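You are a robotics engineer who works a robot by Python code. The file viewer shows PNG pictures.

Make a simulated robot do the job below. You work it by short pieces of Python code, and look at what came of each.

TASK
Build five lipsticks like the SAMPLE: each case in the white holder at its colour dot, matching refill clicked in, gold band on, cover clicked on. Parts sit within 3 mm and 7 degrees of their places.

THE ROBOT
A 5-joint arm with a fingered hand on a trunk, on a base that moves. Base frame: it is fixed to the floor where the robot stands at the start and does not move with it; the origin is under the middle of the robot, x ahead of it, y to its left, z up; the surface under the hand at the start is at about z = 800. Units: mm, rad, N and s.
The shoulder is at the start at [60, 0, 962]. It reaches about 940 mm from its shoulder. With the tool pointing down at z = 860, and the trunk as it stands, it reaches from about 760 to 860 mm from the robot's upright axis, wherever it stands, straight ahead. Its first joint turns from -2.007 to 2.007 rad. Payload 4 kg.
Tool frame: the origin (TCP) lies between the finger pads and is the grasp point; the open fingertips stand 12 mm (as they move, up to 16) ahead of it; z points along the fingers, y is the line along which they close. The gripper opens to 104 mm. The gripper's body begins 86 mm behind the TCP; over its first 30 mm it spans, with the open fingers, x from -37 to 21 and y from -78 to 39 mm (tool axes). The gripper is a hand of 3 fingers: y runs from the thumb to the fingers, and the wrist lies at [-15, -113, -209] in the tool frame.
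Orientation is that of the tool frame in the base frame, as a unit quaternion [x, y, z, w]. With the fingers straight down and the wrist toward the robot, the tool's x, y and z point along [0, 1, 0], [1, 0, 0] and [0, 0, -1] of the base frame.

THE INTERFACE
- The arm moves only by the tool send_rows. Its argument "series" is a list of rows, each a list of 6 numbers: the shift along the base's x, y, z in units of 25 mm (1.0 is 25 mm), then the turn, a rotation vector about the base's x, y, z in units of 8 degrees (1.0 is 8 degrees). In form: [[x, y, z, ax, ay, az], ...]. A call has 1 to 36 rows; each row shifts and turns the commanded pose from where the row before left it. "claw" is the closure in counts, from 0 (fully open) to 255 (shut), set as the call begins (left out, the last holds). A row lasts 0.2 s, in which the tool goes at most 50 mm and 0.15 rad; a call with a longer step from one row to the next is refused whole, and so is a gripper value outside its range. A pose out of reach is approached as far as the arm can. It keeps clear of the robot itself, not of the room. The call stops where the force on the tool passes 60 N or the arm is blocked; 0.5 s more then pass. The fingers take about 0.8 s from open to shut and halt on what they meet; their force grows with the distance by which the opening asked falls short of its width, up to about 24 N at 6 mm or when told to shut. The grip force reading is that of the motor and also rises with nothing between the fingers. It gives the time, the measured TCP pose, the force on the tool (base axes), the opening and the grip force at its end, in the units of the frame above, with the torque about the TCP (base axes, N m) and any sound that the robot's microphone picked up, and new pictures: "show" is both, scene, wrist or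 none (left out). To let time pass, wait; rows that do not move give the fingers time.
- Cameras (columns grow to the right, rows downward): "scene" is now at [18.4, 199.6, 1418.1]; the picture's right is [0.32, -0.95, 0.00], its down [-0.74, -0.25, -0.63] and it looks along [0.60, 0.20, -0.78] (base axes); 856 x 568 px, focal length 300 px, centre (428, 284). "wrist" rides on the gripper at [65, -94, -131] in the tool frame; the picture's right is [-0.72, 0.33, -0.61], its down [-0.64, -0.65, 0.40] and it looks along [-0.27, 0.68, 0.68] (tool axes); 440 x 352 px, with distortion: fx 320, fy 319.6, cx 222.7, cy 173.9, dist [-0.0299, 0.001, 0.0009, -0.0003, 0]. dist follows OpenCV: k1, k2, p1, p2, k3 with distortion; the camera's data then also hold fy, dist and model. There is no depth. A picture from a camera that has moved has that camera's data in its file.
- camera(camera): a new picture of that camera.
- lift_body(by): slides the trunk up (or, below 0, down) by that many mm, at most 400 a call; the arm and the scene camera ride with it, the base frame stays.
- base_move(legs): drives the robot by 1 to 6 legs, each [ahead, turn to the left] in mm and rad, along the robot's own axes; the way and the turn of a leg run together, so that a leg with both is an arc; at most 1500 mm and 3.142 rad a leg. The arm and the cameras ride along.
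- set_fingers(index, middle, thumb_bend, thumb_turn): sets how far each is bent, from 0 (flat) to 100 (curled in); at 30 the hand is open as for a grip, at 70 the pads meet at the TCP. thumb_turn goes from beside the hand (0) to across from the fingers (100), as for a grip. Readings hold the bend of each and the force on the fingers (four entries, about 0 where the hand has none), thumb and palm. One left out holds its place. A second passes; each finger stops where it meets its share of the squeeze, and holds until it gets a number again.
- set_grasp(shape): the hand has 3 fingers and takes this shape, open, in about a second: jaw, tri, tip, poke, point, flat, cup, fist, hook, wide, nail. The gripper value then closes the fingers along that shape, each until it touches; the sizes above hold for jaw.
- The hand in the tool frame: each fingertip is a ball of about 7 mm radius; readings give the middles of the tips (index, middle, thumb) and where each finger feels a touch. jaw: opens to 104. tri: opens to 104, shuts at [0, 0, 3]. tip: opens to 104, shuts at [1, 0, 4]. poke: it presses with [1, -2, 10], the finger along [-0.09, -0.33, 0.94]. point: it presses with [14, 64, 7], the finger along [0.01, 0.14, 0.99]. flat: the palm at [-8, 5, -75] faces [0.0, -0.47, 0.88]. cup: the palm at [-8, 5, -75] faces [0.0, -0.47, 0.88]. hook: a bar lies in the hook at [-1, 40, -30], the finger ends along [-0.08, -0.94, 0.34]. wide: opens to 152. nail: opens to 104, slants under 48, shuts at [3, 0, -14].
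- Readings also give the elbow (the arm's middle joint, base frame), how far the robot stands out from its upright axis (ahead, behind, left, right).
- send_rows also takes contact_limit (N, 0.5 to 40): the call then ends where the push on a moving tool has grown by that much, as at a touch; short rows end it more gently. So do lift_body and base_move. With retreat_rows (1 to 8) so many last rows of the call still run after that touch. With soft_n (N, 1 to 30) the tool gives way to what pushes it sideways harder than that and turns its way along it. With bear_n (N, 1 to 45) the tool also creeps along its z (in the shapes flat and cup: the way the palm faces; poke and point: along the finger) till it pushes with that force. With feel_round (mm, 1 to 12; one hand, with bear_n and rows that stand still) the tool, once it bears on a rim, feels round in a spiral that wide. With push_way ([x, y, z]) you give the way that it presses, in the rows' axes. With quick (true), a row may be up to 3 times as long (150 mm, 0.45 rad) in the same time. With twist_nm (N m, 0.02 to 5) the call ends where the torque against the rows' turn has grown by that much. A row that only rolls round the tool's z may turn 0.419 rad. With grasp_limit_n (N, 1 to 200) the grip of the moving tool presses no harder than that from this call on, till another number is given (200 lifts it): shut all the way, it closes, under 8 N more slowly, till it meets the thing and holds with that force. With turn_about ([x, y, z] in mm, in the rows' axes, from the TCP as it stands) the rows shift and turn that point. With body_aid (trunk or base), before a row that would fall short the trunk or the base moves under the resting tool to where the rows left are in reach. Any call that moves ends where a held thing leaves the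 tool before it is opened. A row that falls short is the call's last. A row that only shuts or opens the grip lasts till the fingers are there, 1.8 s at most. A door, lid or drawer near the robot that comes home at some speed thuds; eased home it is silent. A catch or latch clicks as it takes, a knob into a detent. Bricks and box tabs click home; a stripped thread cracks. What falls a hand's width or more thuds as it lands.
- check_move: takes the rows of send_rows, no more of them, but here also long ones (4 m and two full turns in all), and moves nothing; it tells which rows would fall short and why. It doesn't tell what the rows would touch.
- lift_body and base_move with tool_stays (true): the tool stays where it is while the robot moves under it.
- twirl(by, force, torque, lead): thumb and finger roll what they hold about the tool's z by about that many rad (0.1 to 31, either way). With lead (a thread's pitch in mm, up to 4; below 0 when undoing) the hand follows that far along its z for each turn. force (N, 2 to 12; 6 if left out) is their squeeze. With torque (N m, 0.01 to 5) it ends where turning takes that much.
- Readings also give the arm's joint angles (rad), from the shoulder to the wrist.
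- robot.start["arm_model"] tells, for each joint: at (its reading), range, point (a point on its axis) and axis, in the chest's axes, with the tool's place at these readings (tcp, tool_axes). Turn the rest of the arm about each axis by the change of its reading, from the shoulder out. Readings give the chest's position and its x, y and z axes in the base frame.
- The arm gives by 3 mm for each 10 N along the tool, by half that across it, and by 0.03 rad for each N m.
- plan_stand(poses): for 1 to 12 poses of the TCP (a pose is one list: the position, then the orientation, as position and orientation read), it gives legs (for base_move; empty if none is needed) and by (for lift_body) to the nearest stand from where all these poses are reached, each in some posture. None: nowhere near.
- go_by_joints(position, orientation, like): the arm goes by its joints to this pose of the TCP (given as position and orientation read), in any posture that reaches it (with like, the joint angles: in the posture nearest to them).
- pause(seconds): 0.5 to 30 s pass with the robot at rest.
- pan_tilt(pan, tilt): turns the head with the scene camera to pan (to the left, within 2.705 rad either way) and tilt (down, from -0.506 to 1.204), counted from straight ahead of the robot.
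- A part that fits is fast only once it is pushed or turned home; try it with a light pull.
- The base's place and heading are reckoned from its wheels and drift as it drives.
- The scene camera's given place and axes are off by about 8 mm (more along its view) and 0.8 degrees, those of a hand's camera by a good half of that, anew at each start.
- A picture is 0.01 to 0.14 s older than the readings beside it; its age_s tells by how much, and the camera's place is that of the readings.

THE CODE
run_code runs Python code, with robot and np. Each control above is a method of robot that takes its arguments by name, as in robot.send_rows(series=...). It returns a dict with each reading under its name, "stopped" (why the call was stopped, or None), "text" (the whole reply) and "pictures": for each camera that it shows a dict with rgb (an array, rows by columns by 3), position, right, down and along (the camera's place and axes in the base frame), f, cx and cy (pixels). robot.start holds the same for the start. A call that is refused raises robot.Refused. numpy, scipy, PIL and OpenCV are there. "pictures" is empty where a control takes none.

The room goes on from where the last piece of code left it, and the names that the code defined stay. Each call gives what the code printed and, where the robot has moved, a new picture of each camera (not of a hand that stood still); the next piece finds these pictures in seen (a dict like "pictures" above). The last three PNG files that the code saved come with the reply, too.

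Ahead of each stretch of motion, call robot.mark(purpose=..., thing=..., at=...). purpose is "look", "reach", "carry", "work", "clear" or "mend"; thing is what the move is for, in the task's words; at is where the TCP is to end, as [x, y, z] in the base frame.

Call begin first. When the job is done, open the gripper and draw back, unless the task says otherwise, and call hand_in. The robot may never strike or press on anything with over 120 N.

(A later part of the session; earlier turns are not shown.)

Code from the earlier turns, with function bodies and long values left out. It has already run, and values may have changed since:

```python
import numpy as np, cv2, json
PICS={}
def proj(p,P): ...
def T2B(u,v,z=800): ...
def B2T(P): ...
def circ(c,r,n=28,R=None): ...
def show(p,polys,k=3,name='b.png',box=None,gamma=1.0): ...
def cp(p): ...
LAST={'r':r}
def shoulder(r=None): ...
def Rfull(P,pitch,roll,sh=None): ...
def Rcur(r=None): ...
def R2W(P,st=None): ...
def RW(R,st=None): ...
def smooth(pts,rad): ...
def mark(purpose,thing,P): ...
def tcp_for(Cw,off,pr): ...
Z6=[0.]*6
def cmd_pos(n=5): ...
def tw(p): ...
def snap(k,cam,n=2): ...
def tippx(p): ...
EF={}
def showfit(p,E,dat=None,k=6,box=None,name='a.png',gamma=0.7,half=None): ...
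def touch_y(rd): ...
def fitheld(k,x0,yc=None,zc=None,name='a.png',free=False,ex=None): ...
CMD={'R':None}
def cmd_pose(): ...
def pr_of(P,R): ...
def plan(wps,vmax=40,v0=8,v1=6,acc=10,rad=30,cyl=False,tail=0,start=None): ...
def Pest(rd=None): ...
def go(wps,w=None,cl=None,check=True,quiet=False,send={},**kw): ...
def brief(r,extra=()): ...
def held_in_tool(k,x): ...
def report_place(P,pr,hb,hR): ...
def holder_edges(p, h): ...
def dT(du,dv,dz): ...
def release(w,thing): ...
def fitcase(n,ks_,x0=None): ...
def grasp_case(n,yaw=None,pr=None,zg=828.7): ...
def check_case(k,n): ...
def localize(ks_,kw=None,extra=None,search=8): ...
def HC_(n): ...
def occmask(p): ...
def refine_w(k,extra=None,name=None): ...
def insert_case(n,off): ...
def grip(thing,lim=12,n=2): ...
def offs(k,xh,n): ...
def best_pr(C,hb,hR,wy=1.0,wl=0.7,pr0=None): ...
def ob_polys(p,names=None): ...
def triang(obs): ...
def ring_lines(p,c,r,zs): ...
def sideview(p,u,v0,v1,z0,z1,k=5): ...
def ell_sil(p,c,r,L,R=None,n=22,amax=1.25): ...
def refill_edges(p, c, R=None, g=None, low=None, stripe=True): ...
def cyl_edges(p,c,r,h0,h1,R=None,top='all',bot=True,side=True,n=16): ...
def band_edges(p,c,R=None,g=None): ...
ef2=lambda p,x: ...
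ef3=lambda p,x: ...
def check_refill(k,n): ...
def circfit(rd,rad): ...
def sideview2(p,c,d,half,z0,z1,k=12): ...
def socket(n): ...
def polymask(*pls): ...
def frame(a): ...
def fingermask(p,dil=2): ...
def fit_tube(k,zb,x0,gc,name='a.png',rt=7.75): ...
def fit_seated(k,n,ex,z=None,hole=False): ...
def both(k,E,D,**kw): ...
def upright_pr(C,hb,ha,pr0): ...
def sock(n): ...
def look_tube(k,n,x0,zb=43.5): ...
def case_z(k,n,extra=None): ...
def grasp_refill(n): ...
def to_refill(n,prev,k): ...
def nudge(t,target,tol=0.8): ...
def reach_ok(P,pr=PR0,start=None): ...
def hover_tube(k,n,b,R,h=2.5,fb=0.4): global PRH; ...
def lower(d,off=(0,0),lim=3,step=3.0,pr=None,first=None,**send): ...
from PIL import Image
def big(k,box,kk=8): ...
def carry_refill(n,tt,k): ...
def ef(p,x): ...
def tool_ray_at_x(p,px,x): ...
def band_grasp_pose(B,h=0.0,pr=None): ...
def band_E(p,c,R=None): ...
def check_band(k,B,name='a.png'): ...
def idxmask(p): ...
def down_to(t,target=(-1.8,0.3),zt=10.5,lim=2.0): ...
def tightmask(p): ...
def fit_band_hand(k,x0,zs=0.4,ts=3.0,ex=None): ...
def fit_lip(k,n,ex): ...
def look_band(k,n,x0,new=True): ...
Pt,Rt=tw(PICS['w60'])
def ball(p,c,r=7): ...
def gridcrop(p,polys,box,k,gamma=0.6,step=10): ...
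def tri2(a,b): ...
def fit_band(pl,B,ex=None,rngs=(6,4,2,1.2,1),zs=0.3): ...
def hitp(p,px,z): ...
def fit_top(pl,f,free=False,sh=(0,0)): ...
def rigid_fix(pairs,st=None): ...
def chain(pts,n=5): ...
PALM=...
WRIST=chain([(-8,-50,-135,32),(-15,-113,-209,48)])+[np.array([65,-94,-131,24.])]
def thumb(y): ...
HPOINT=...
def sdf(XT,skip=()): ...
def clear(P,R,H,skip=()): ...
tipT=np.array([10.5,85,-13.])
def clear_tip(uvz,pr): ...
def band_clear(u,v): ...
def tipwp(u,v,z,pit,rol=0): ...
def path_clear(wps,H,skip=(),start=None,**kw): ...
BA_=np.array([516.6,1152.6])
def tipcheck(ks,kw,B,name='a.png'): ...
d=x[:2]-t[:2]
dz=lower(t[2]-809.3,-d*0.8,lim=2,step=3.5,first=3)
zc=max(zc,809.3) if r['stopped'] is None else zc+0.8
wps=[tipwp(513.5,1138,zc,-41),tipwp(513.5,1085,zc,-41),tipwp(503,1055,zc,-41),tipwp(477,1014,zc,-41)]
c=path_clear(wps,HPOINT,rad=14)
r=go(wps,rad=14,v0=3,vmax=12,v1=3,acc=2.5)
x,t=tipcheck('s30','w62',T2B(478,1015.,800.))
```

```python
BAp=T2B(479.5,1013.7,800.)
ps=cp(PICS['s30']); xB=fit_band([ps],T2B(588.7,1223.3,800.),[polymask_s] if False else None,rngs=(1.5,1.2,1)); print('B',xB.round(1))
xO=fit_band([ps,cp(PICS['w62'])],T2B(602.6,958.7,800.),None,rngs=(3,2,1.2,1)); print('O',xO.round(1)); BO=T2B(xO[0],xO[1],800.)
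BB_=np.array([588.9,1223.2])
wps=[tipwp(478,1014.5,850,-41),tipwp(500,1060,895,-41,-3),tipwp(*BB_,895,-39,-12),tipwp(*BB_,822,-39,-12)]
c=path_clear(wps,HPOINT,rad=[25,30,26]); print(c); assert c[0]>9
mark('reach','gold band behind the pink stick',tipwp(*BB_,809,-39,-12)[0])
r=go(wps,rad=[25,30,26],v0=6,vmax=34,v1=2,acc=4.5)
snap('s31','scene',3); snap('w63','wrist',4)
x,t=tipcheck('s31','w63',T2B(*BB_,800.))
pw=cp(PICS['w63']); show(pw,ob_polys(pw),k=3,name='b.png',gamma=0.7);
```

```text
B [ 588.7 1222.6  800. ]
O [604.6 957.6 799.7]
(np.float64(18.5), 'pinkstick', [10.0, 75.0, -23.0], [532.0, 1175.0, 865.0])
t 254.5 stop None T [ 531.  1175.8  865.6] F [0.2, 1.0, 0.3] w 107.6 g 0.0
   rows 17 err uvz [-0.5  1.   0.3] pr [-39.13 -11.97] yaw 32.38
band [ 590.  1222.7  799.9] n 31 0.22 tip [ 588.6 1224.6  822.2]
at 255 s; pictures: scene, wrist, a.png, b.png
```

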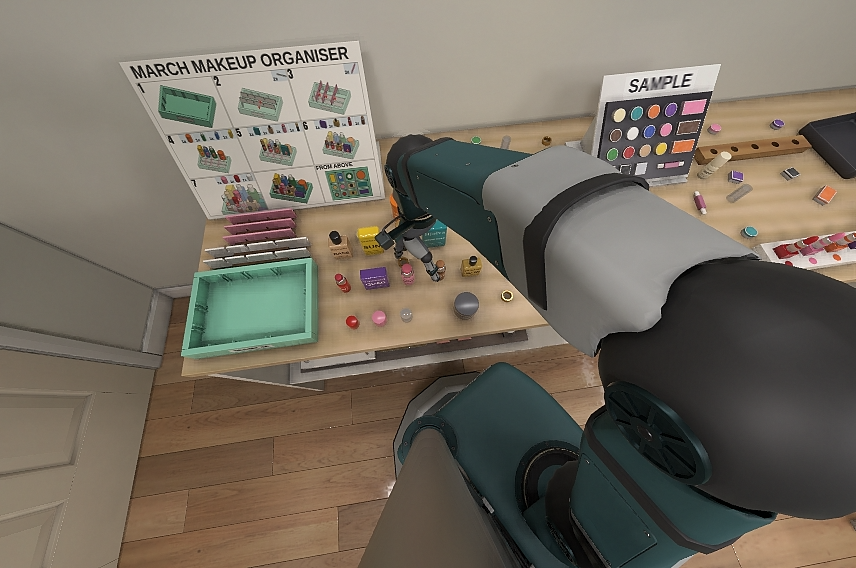

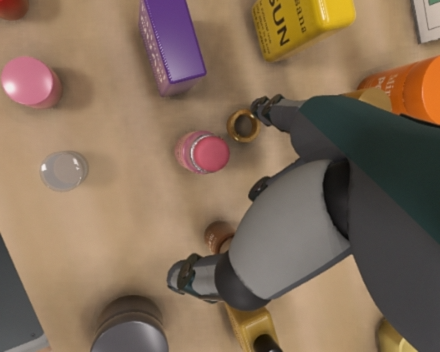

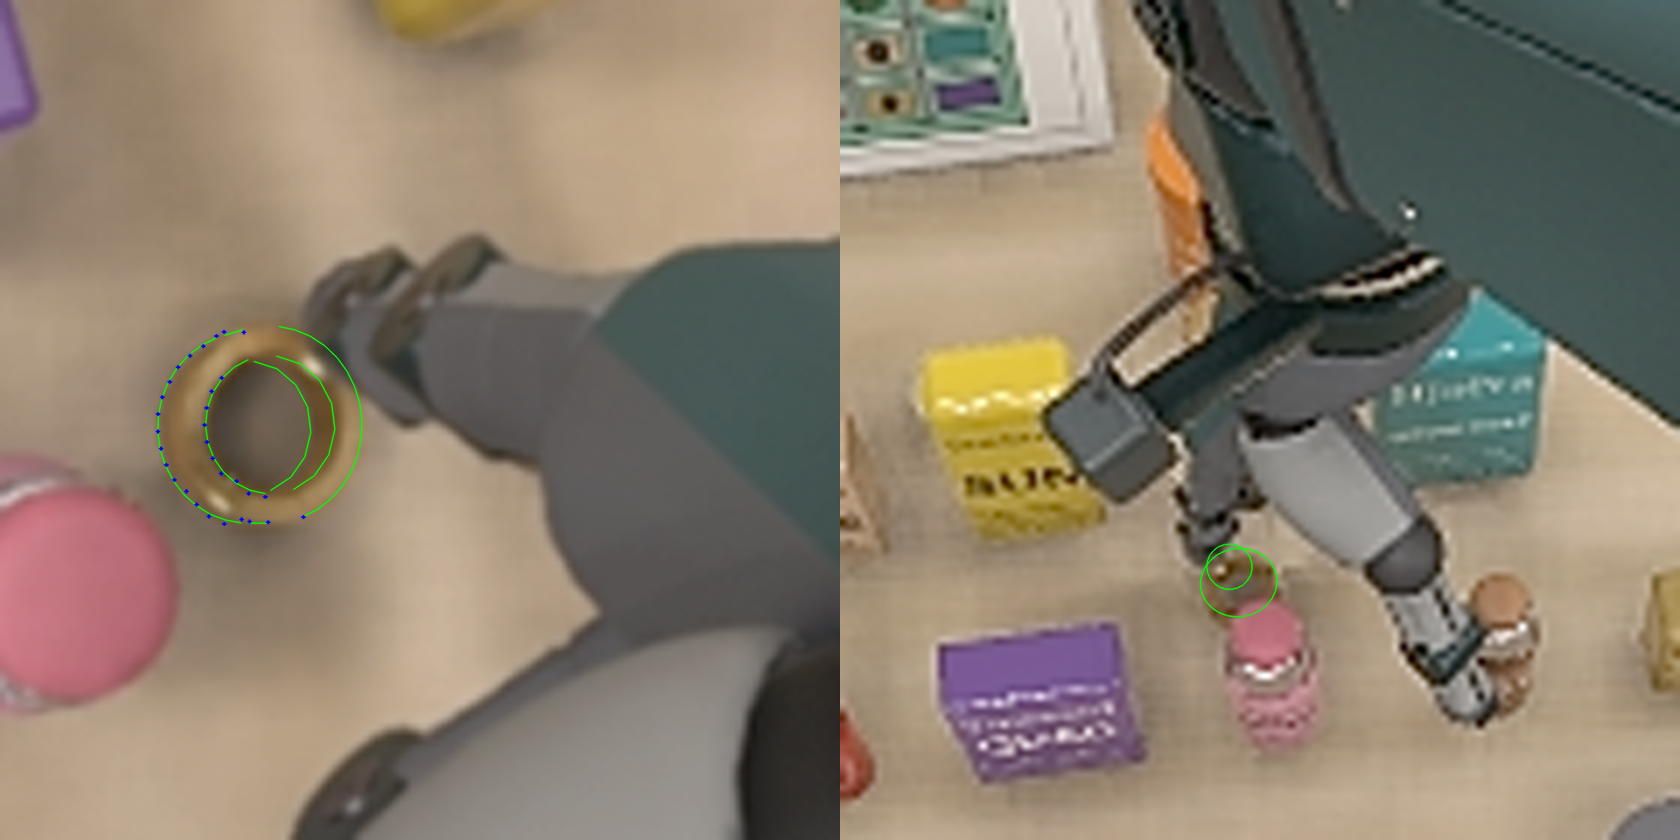

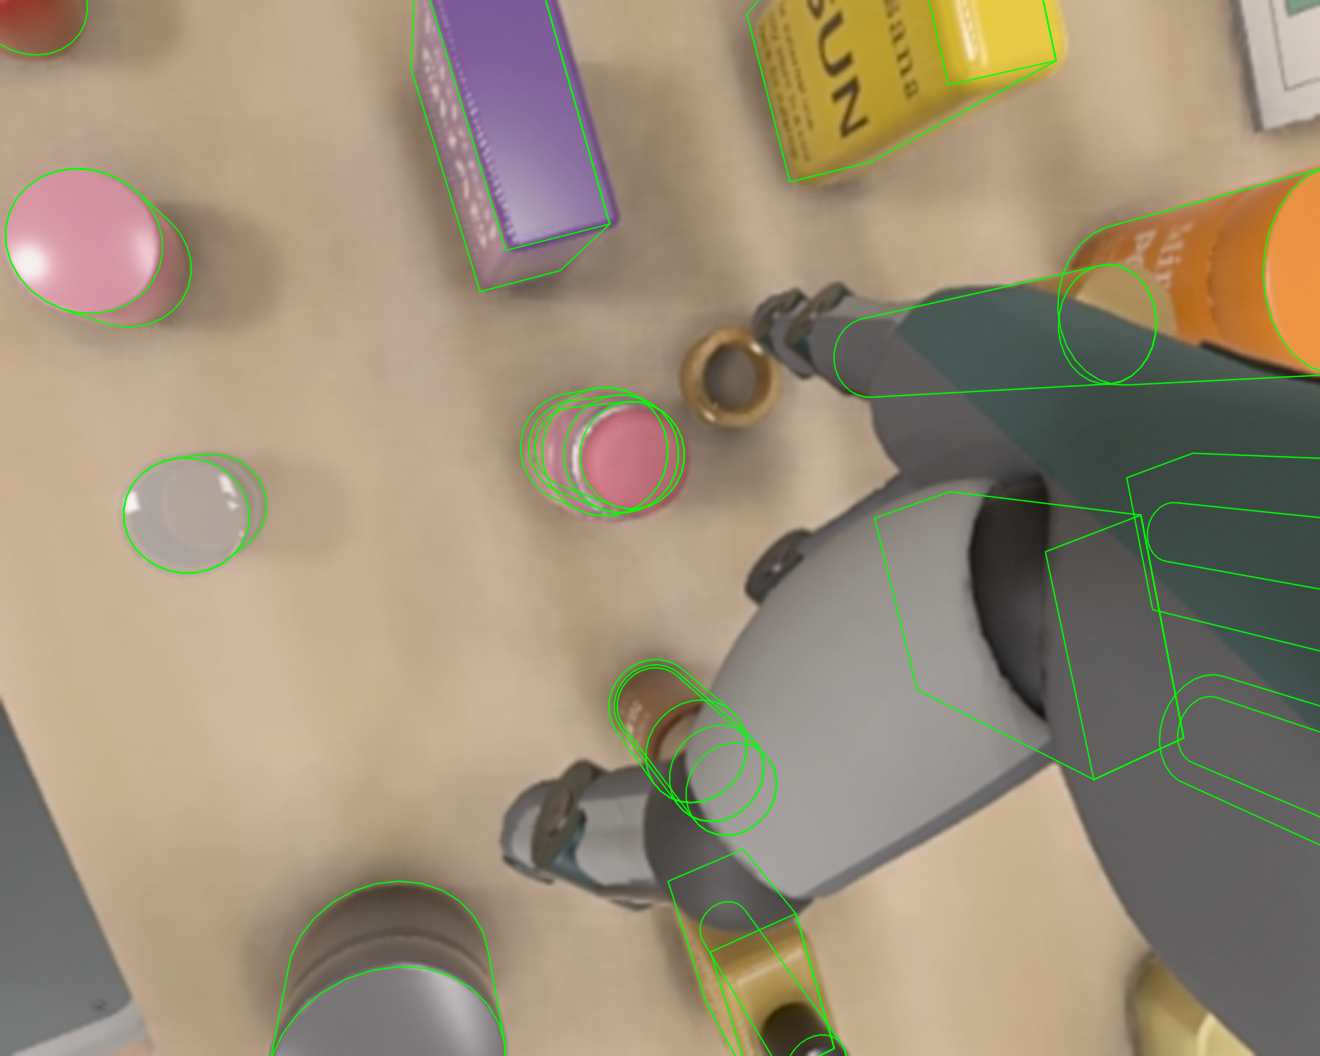

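```python
r=LAST['r']; print(r['bend'],r['fingertips'],r['finger forces'],r.get('touch'))
for k in ('w60','w61','w62','w63'): print(k,PICS[k]['rd']['bend'],PICS[k]['rd']['fingertips'],PICS[k]['rd']['gripper_width'])
ps=cp(PICS['s31']); pw=cp(PICS['w63']); Pt,Rt=tw(PICS['w63'])
tips=np.array(r['fingertips'])@Rt.T+Pt
Image.fromarray(gridcrop(ps,[ball(ps,tips[0])],(380,225,430,280),16,step=5)).save('a.png')
Image.fromarray(gridcrop(pw,[ball(pw,tips[0])],(225,75,325,165),9)).save('b.png')
```

```text
[1.0, 100.0, 58.0, 99.0] [[12.7, 93.6, -20.4], [-10.0, -7.6, -57.6], [-0.1, -26.0, 3.2]] [0.0, 0.0, 0.1, 0.0, 0.0, 0.1] None
w60 [9.0, 100.0, 58.0, 100.0] [[11.4, 84.9, -12.9], [-10.0, -7.6, -57.6], [-0.1, -26.0, 3.2]] 97.8
w61 [9.0, 100.0, 58.0, 100.0] [[11.4, 84.9, -12.9], [-10.0, -7.6, -57.6], [-0.1, -26.0, 3.2]] 98.2
w62 [8.0, 100.0, 58.0, 100.0] [[11.5, 86.0, -14.0], [-10.0, -7.6, -57.6], [-0.1, -26.0, 3.2]] 99.4
w63 [1.0, 100.0, 58.0, 99.0] [[12.7, 93.6, -20.4], [-10.0, -7.6, -57.6], [-0.1, -26.0, 3.2]] 107.6
at 255 s; pictures: a.png, b.png
```

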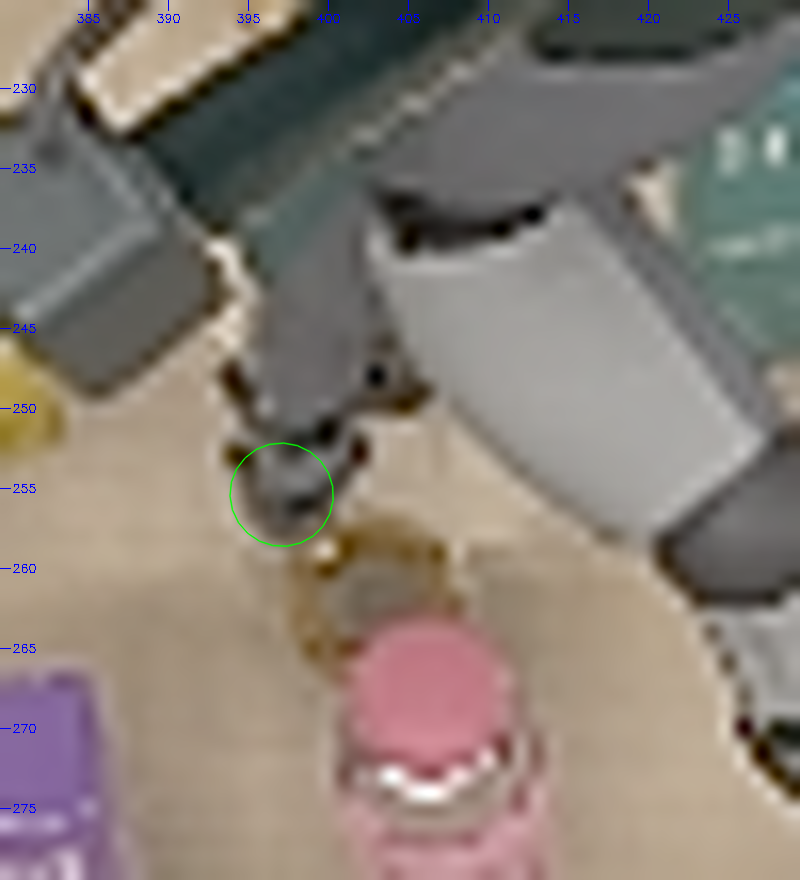

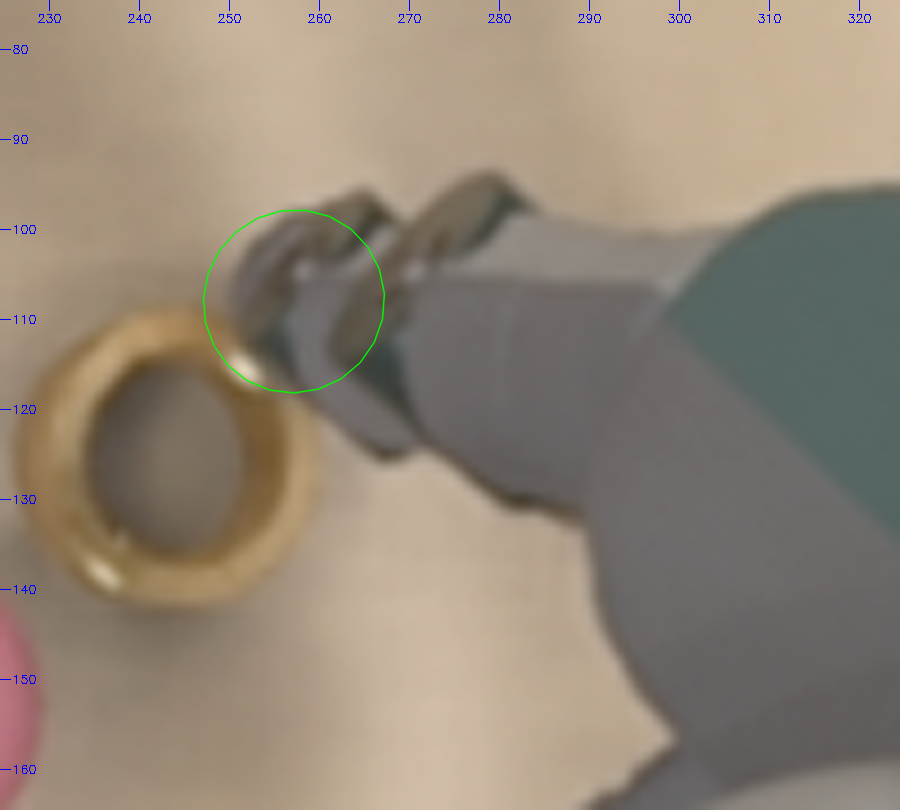

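```python
tipT=np.array([11.5,94.0,-20.8])
HPOINT=np.array(chain([(*tipT,7),(10.5,81,-30,8.5),(10,60,-47.5,10),(10,28,-66,12)])+chain([(-12,28,-66,12),(-12,23,-29.5,10),(-11,0,-42,9),(-10,-7.6,-57.6,7)])+PALM+thumb(-26)+WRIST)
print('tip now',B2T(Pt+Rt@tipT).round(1))
print('start',sorted([(*clear_tip((589.5,1222.8,808.5),np.radians([pit,rol]))[:2],pit,rol) for pit in range(-62,-35,2) for rol in range(-30,21,6)],reverse=True)[:12])
for rol in (-12,):
  print('roll',rol)
  for v in (1215,1205,1195,1185,1175,1165,1150,1135,1120,1105,1090):
    res=[]
    for u in range(584,608,2):
        for pit in range(-66,-39,2):
            c=clear_tip((u,v,808.5),np.radians([pit,rol])); res.append((min(c[0],band_clear(u,v)),u,pit,c[1],c[2]))
    res.sort(reverse=True); print(v,[(float(a[0]),*a[1:4]) for a in res[:4]],res[0][4])
```

```text
tip now [ 598.2 1231.7  822.6]
start [(np.float64(15.3), 'mascara', -46, -12), (np.float64(15.2), 'pinkstick', -46, -6), (np.float64(14.6), 'mascara', -48, -6), (np.float64(14.2), 'tanstick', -44, -18), (np.float64(14.2), 'pinkstick', -44, -12), (np.float64(13.8), 'pinkstick', -48, 0), (np.float64(13.7), 'mascara', -50, 0), (np.float64(13.4), 'pinkstick', -46, 0), (np.float64(13.3), 'pinkstick', -44, -6), (np.float64(13.1), 'mascara', -46, -18), (np.float64(12.6), 'pinkstick', -44, 0), (np.float64(12.6), 'mascara', -48, -12)]
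roll -12
1215 [(13.8, 590, -50, 'tanstick'), (13.2, 592, -50, 'mascara'), (13.1, 592, -48, 'tanstick'), (13.0, 594, -48, 'tanstick')] [-12.0, 23.0, -30.0]
1205 [(10.8, 592, -52, 'tanstick'), (10.8, 586, -56, 'tanstick'), (10.5, 590, -54, 'teal'), (10.4, 598, -48, 'teal')] [-12.0, 23.0, -30.0]
1195 [(9.0, 600, -48, 'tanstick'), (8.9, 598, -50, 'teal'), (8.9, 584, -60, 'teal'), (8.8, 592, -54, 'tanstick')] [-12.0, 23.0, -30.0]
1185 [(8.8, 596, -52, 'tanstick'), (8.5, 598, -50, 'tanstick'), (8.5, 588, -58, 'teal'), (8.3, 594, -54, 'teal')] [-12.0, 23.0, -30.0]
1175 [(9.6, 590, -56, 'teal'), (9.5, 592, -54, 'tanstick'), (9.4, 598, -50, 'teal'), (9.3, 596, -52, 'teal')] [-15.0, 28.0, -66.0]
1165 [(12.7, 592, -52, 'tanstick'), (12.6, 594, -50, 'tanstick'), (12.3, 590, -54, 'teal'), (11.9, 584, -58, 'tanstick')] [-12.0, 23.0, -30.0]
1150 [(16.7, 590, -50, 'polish'), (15.7, 590, -48, 'polish'), (15.7, 590, -52, 'teal'), (15.4, 592, -48, 'polish')] [-12.0, 23.0, -30.0]
1135 [(14.2, 588, -60, 'teal'), (13.5, 590, -58, 'polish'), (13.4, 586, -62, 'teal'), (13.0, 584, -62, 'polish')] [10.0, 41.0, -59.0]
1120 [(12.0, 584, -66, 'polish'), (11.7, 592, -60, 'polish'), (11.7, 590, -62, 'teal'), (11.4, 588, -64, 'teal')] [-12.0, 23.0, -30.0]
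1105 [(17.1, 596, -62, 'teal'), (17.0, 592, -64, 'polish'), (16.8, 594, -64, 'teal'), (16.8, 590, -66, 'polish')] [10.0, 41.0, -59.0]
1090 [(26.4, 600, -62, 'polish'), (26.4, 600, -64, 'teal'), (26.4, 600, -66, 'teal'), (25.3, 602, -60, 'polish')] [-12.0, 23.0, -30.0]
at 255 s; pictures: none, as the robot has not moved
```

```python
BB_=np.array([589.6,1222.7]); e=np.array([-0.3,1.2])   # tracking bias seen on arrival
wps=[tipwp(*(BB_-e*0.5),819,-47,-12)]
c=path_clear(wps,HPOINT); print(c); assert c[0]>9
mark('reach','gold band behind the pink stick',tipwp(*BB_,809,-47,-12)[0])
r=go(wps,v0=6,vmax=14,v1=3,acc=4); print(r['bend'],r['fingertips'])
snap('s32','scene',3); snap('w64','wrist',4)
x,t=tipcheck('s32','w64',T2B(*BB_,800.))
```

```text
(np.float64(18.2), 'mascara', [12.0, 94.0, -21.0], [531.0, 1174.0, 867.0])
t 256.1 stop None T [ 528.  1168.9  873.1] F [0.9, 0.1, -1.0] w 110.6 g 0.0
   rows 6 err uvz [-0.6 -0.6  0.3] pr [-46.87 -12.2 ] yaw 33.44
[0.0, 100.0, 58.0, 99.0] [[11.6, 96.0, -24.0], [-10.0, -7.6, -57.6], [-0.1, -26.0, 3.2]]
band [ 589.8 1221.7  799.9] n 21 0.31 tip [ 589.4 1221.9  819.5]
at 256 s; pictures: scene, wrist, a.png
```

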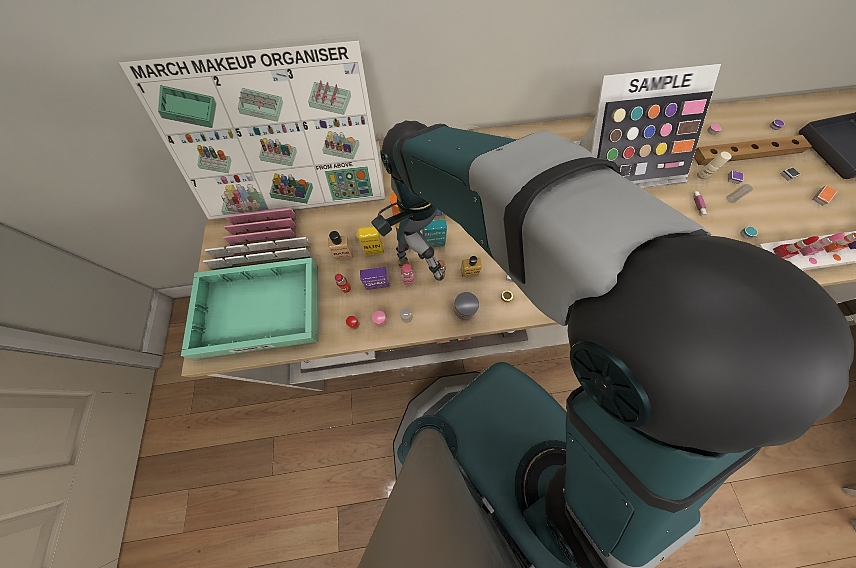

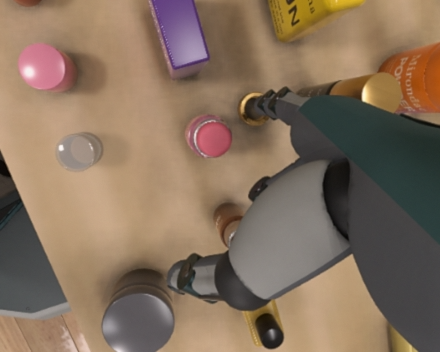

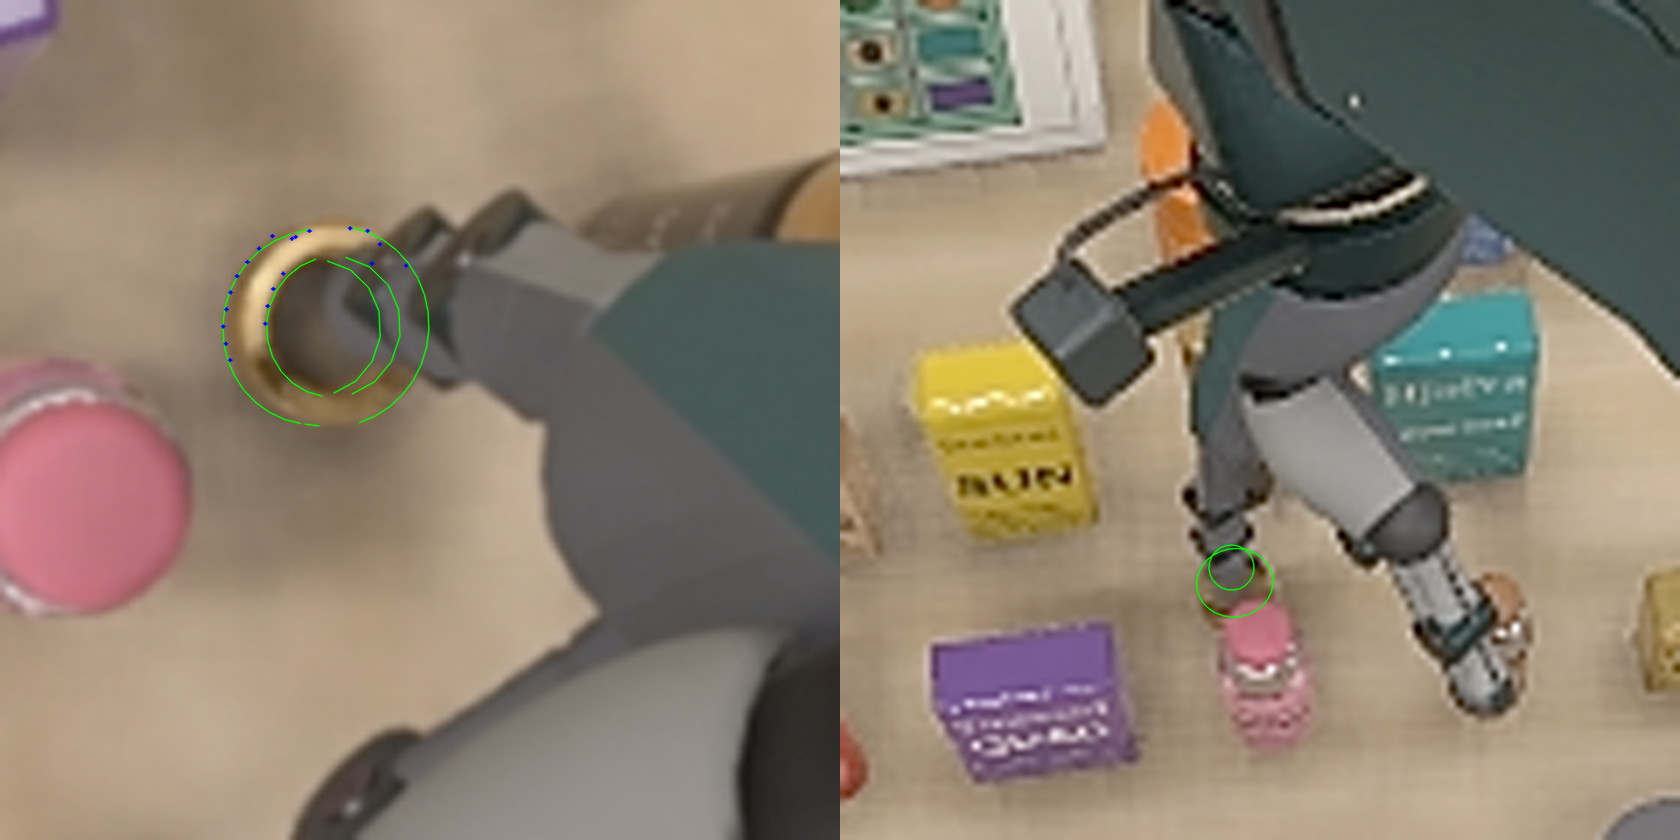

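```python
ps=cp(PICS['s32']); pw=cp(PICS['w64']); Pt,Rt=tw(PICS['w64'])
t1=Pt+Rt@tipT; t2=Pt+Rt@np.array([11.6,96,-24.])
print(B2T(t1).round(1),B2T(t2).round(1))
c=robot.check_move(series=[Z6]); print((np.array(c['fingertips at the last pose, as now bent (base frame)'])-CMD['P'])@Rcur())
Image.fromarray(np.hstack([gridcrop(ps,[ball(ps,t1),ball(ps,t2)],(382,232,427,277),18,step=5),gridcrop(pw,[ball(pw,t1),ball(pw,t2)],(230,70,320,160),9)])).save('a.png')
Image.fromarray(np.hstack([gridcrop(ps,[],(382,232,427,277),18,step=5),gridcrop(pw,[],(230,70,320,160),9)])).save('b.png')
```

```text
[ 589.4 1221.9  819.5] [ 592.5 1223.8  820.2]
[[ 11.18713599  95.89599955 -22.59360186]
 [ -9.39853502  -7.18669576 -57.29501507]
 [  0.62401388 -25.84372758   3.82342468]]
at 256 s; pictures: scene, wrist, a.png, b.png
```

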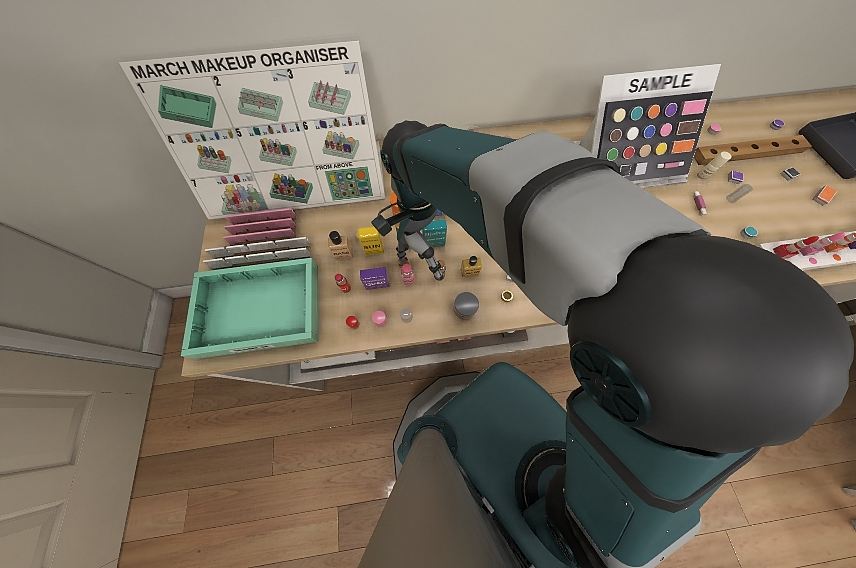

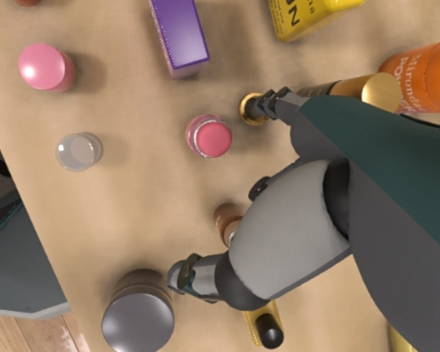

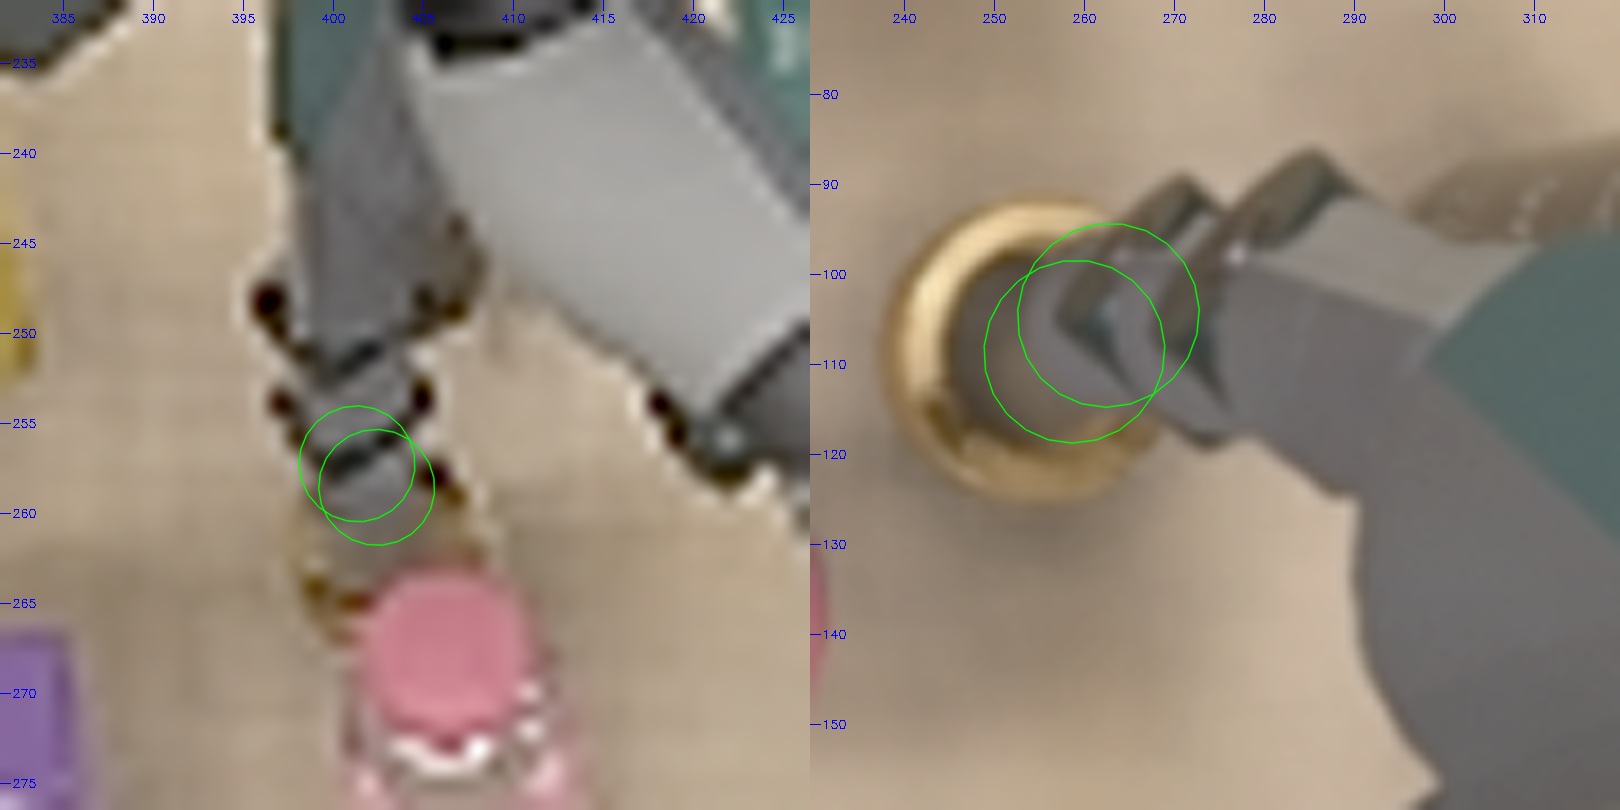

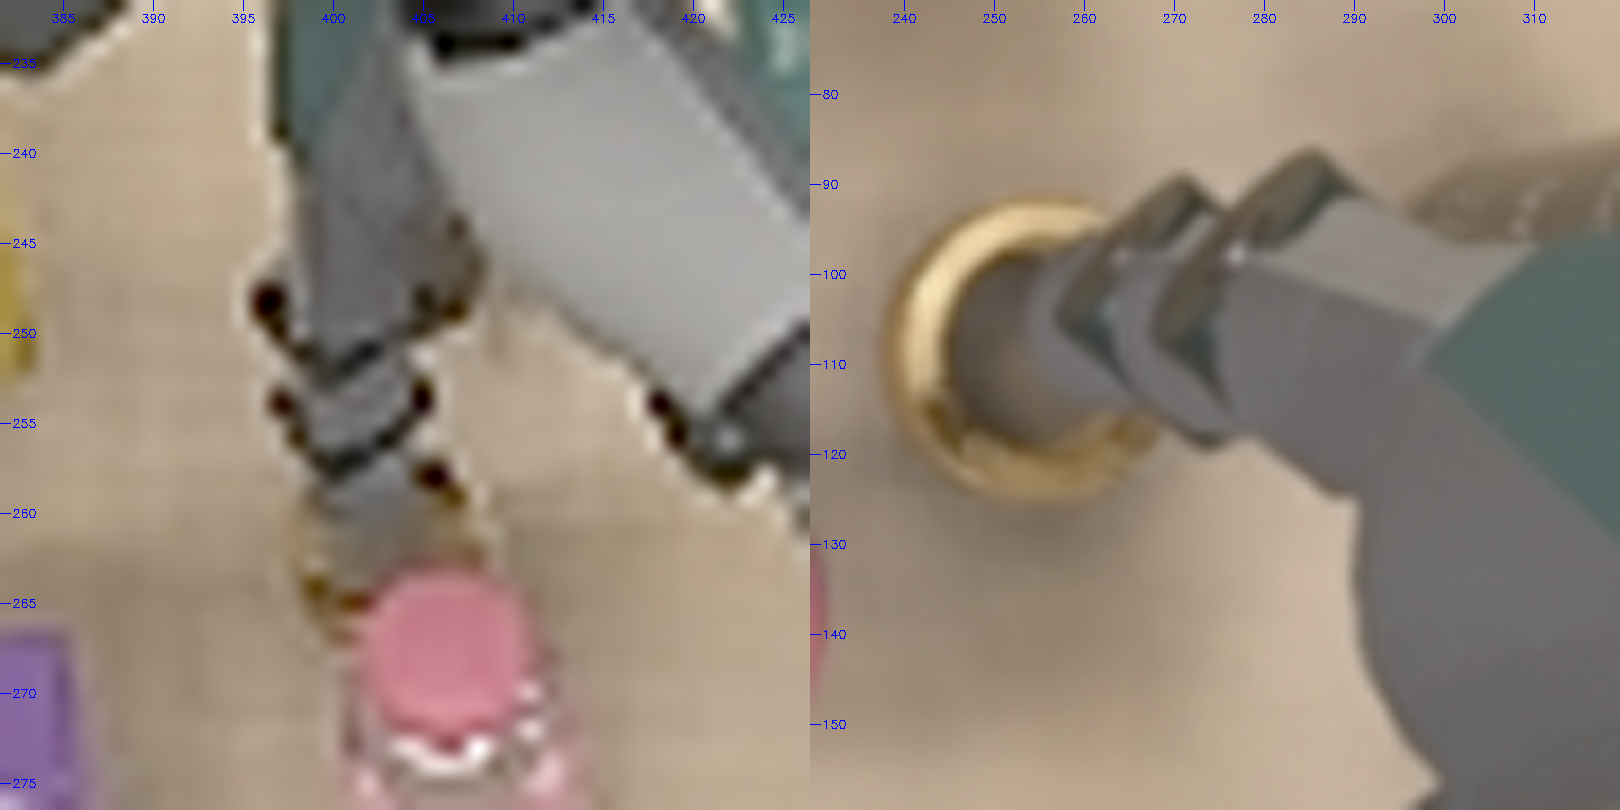

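```python
tipT=np.array([11.2,96.0,-23.5])
HPOINT=np.array(chain([(*tipT,7),(10.5,82.5,-33,8.5),(10,61,-49.5,10),(10,28,-66,12)])+chain([(-12,28,-66,12),(-12,23,-29.5,10),(-11,0,-42,9),(-10,-7.6,-57.6,7)])+PALM+thumb(-26)+WRIST)
t=B2T(Pt+Rt@tipT); d=np.array([589.8,1222.3])-t[:2]; print(t.round(1),d.round(1))
wpsB=lambda zc:[tipwp(593,1205,zc,-53,-12),tipwp(596.5,1186,zc,-54,-12),tipwp(594,1168,zc,-54,-12),tipwp(591,1150,zc,-55,-12),tipwp(591,1122,zc,-63,-12),tipwp(596,1100,zc,-64,-12),tipwp(596,1070,zc,-60,-10),tipwp(594,1030,zc,-52,-4)]
s0=tipwp(589.8,1222.3,809,-47,-12); print(path_clear(wpsB(809),HPOINT,start=(s0[0],Rfull(s0[0],*s0[1])[0]),rad=8))
dz=lower(t[2]-809.2,-d,lim=2,step=3.5,first=2.5)
r=LAST['r']; print(B2T(R2W(Pest())+RW(Rcur())@tipT).round(1), r.get('touch'),r['fingertips'][0])
snap('s33','scene',3); snap('w65','wrist',4)
x,t=tipcheck('s33','w65',T2B(*BB_,800.))
pw=cp(PICS['w65']); show(pw,ob_polys(pw),k=3,name='b.png',gamma=0.7);
```

```text
[ 592.4 1223.3  819.9] [-2.6 -1. ]
(np.float64(7.9), 'tanstick', [-12.0, 23.0, -30.0], [534.0, 1145.0, 871.0])
t 257.9 stop None T [ 525.3 1168.6  861.1] F [0.1, 0.9, -0.8] w 110.6 g 0.2
   rows 6 err uvz [-0.3  0.3 -0.6] pr [-46.87 -12.  ] yaw 33.44
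went down 10.8 fingers [0.0, 0.0, 0.0, 0.1, 0.0, 0.1]
[ 589.4 1222.9  807.9] None [11.6, 96.0, -24.0]
band [ 590.7 1222.5  799.9] n 24 0.2 tip [ 589.8 1222.8  808.2]
at 258 s; pictures: scene, wrist, a.png, b.png
```

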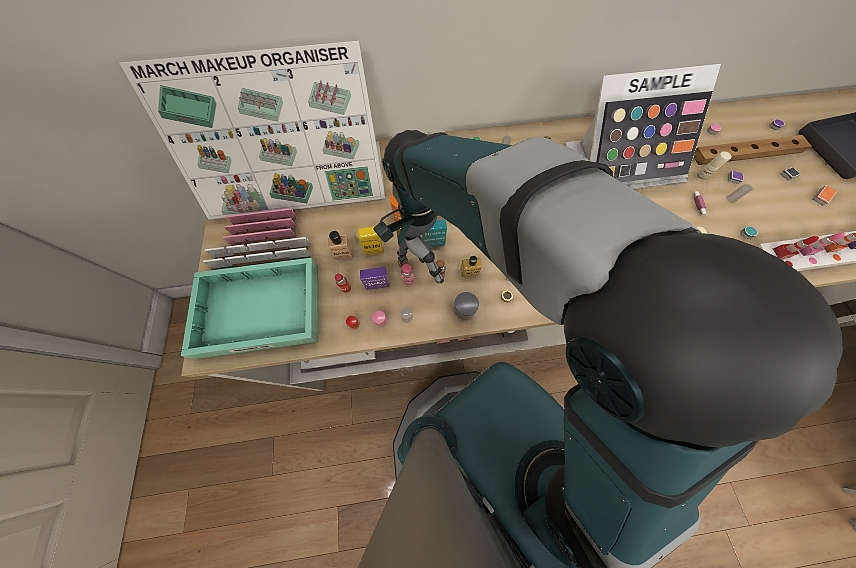

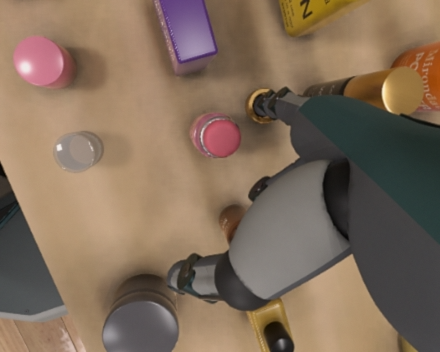

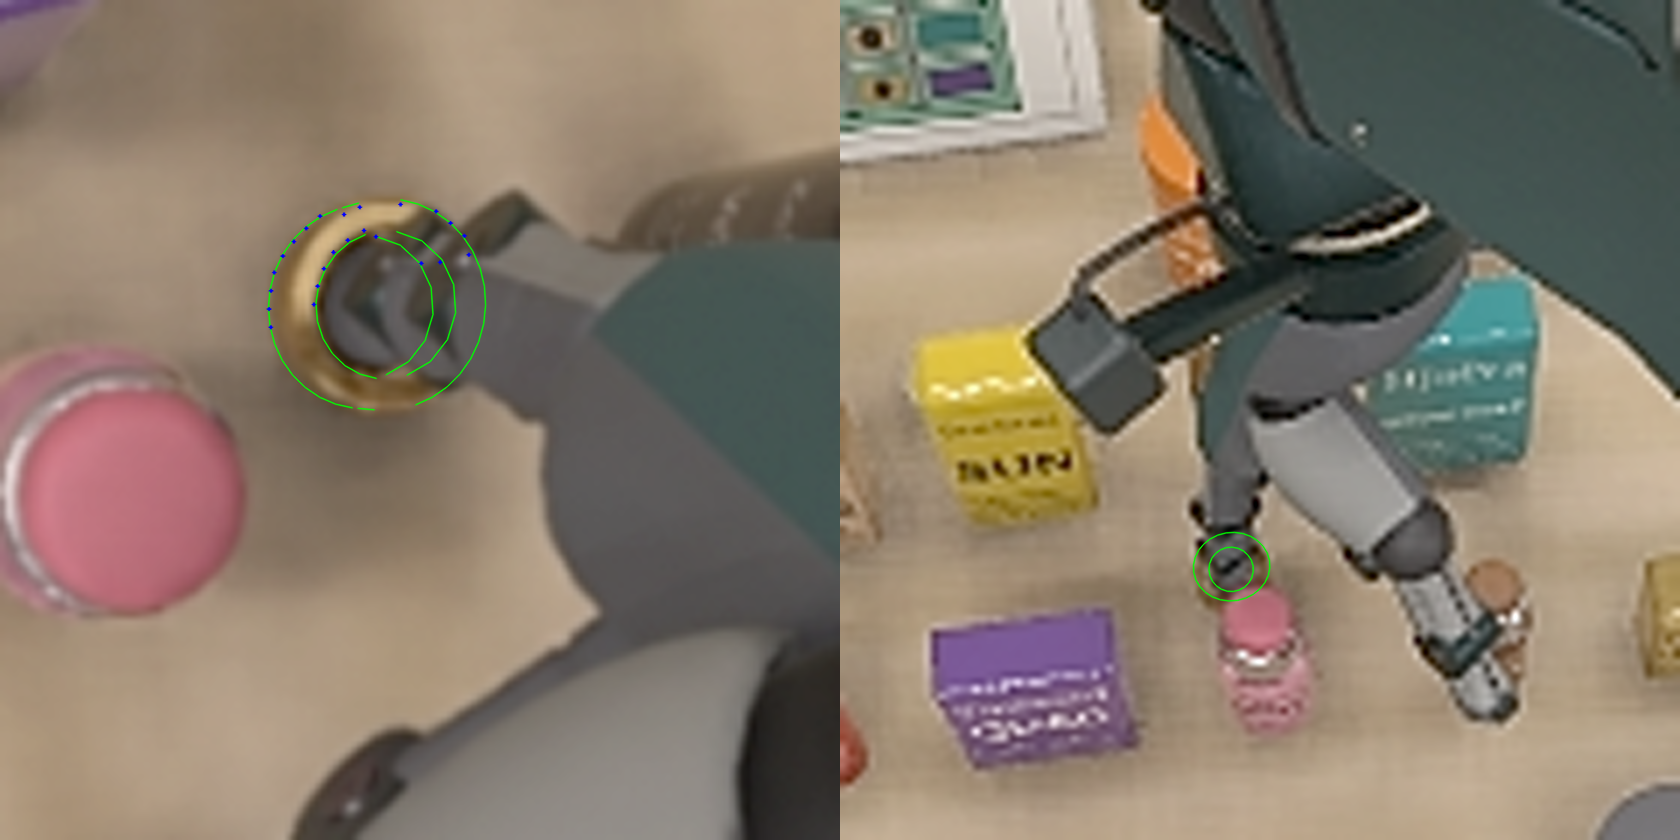

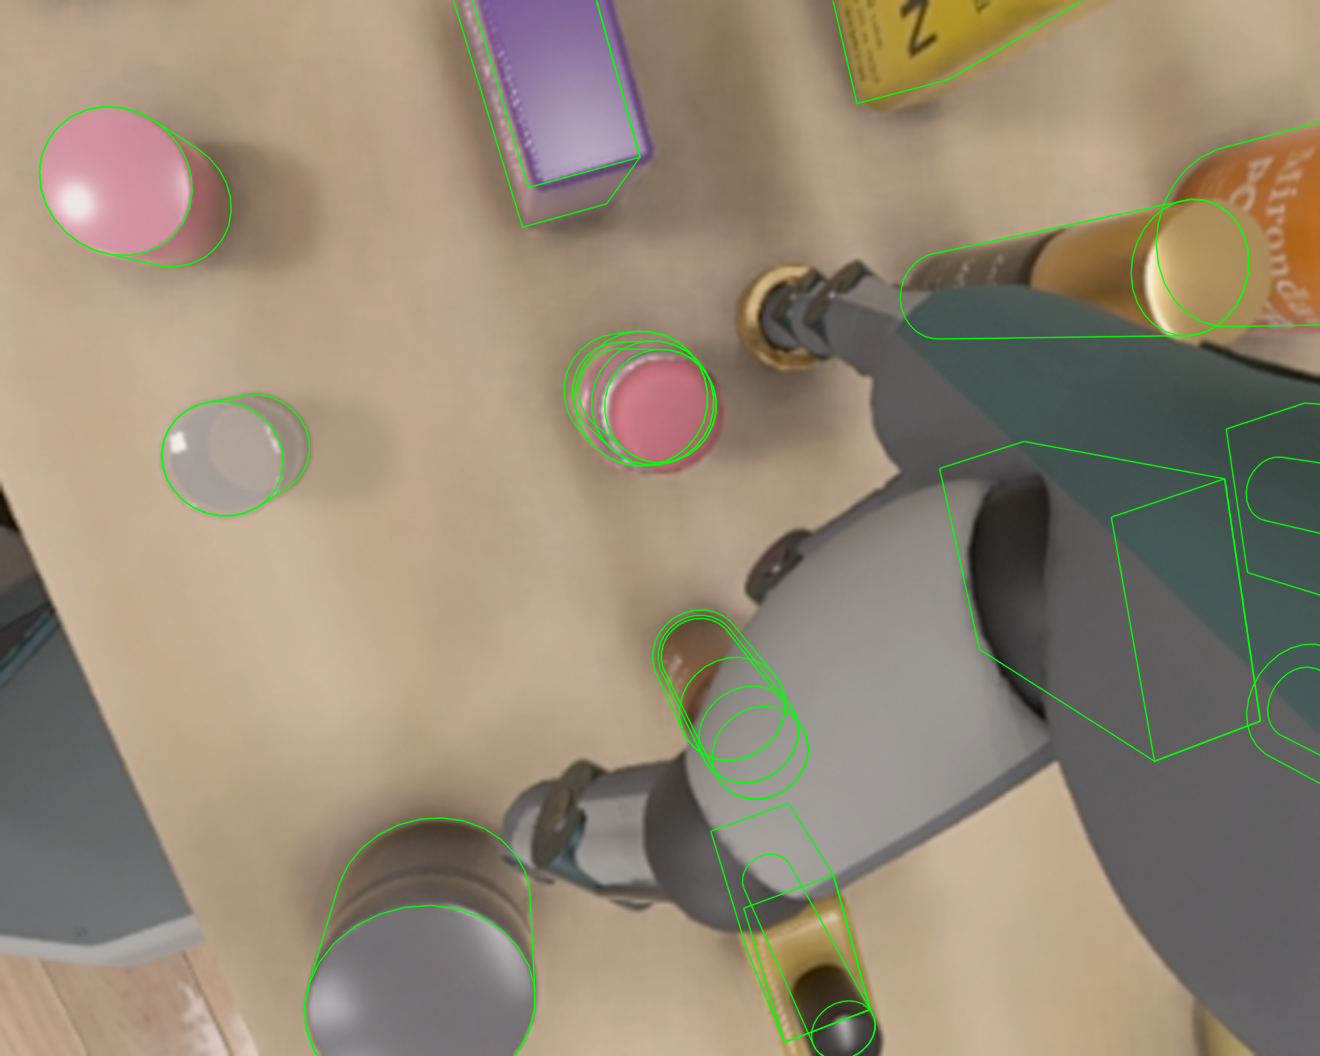

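```python
zc=809.6
wps=[tipwp(594.5,1205,zc,-53.5,-12),tipwp(597.5,1186,zc,-54,-12),tipwp(595.5,1168,zc,-54,-12),tipwp(592,1150,zc,-56,-12),tipwp(592.5,1122,zc,-63,-12),tipwp(596.5,1100,zc,-63,-12),tipwp(596,1070,zc,-60,-10),tipwp(594,1030,zc,-55,-6)]
c=path_clear(wps,HPOINT,rad=8); print(c); assert c[0]>7
mark('work','gold band behind the pink stick',wps[-1][0])
r=go(wps,rad=8,v0=4,vmax=10,v1=4,acc=2); print(r['fingertips'],r.get('touch'))
snap('s34','scene',4); snap('w66','wrist',4)
x,t=tipcheck('s34','w66',T2B(594,1031.5,800.))
ps=cp(PICS['s34']); show(ps,ob_polys(ps),k=5,box=(330,140,590,340),name='b.png',gamma=0.7);
```

```text
(np.float64(9.4), 'tanstick', [-12.0, 23.0, -30.0], [536.0, 1143.0, 872.0])
t 263.8 stop None T [ 519.  1013.1  874.2] F [0.1, -0.2, -0.2] w 110.6 g 0.0
   rows 27 err uvz [-1.2 -0.8 -0.1] pr [-55.02  -5.93] yaw 4.83
[[11.6, 96.0, -24.0], [-10.0, -7.6, -57.6], [-0.1, -26.0, 3.2]] None
band [ 593.7 1030.4  800. ] n 28 0.23 tip [ 593.1 1029.7  809.5]
at 264 s; pictures: scene, wrist, a.png, b.png
```

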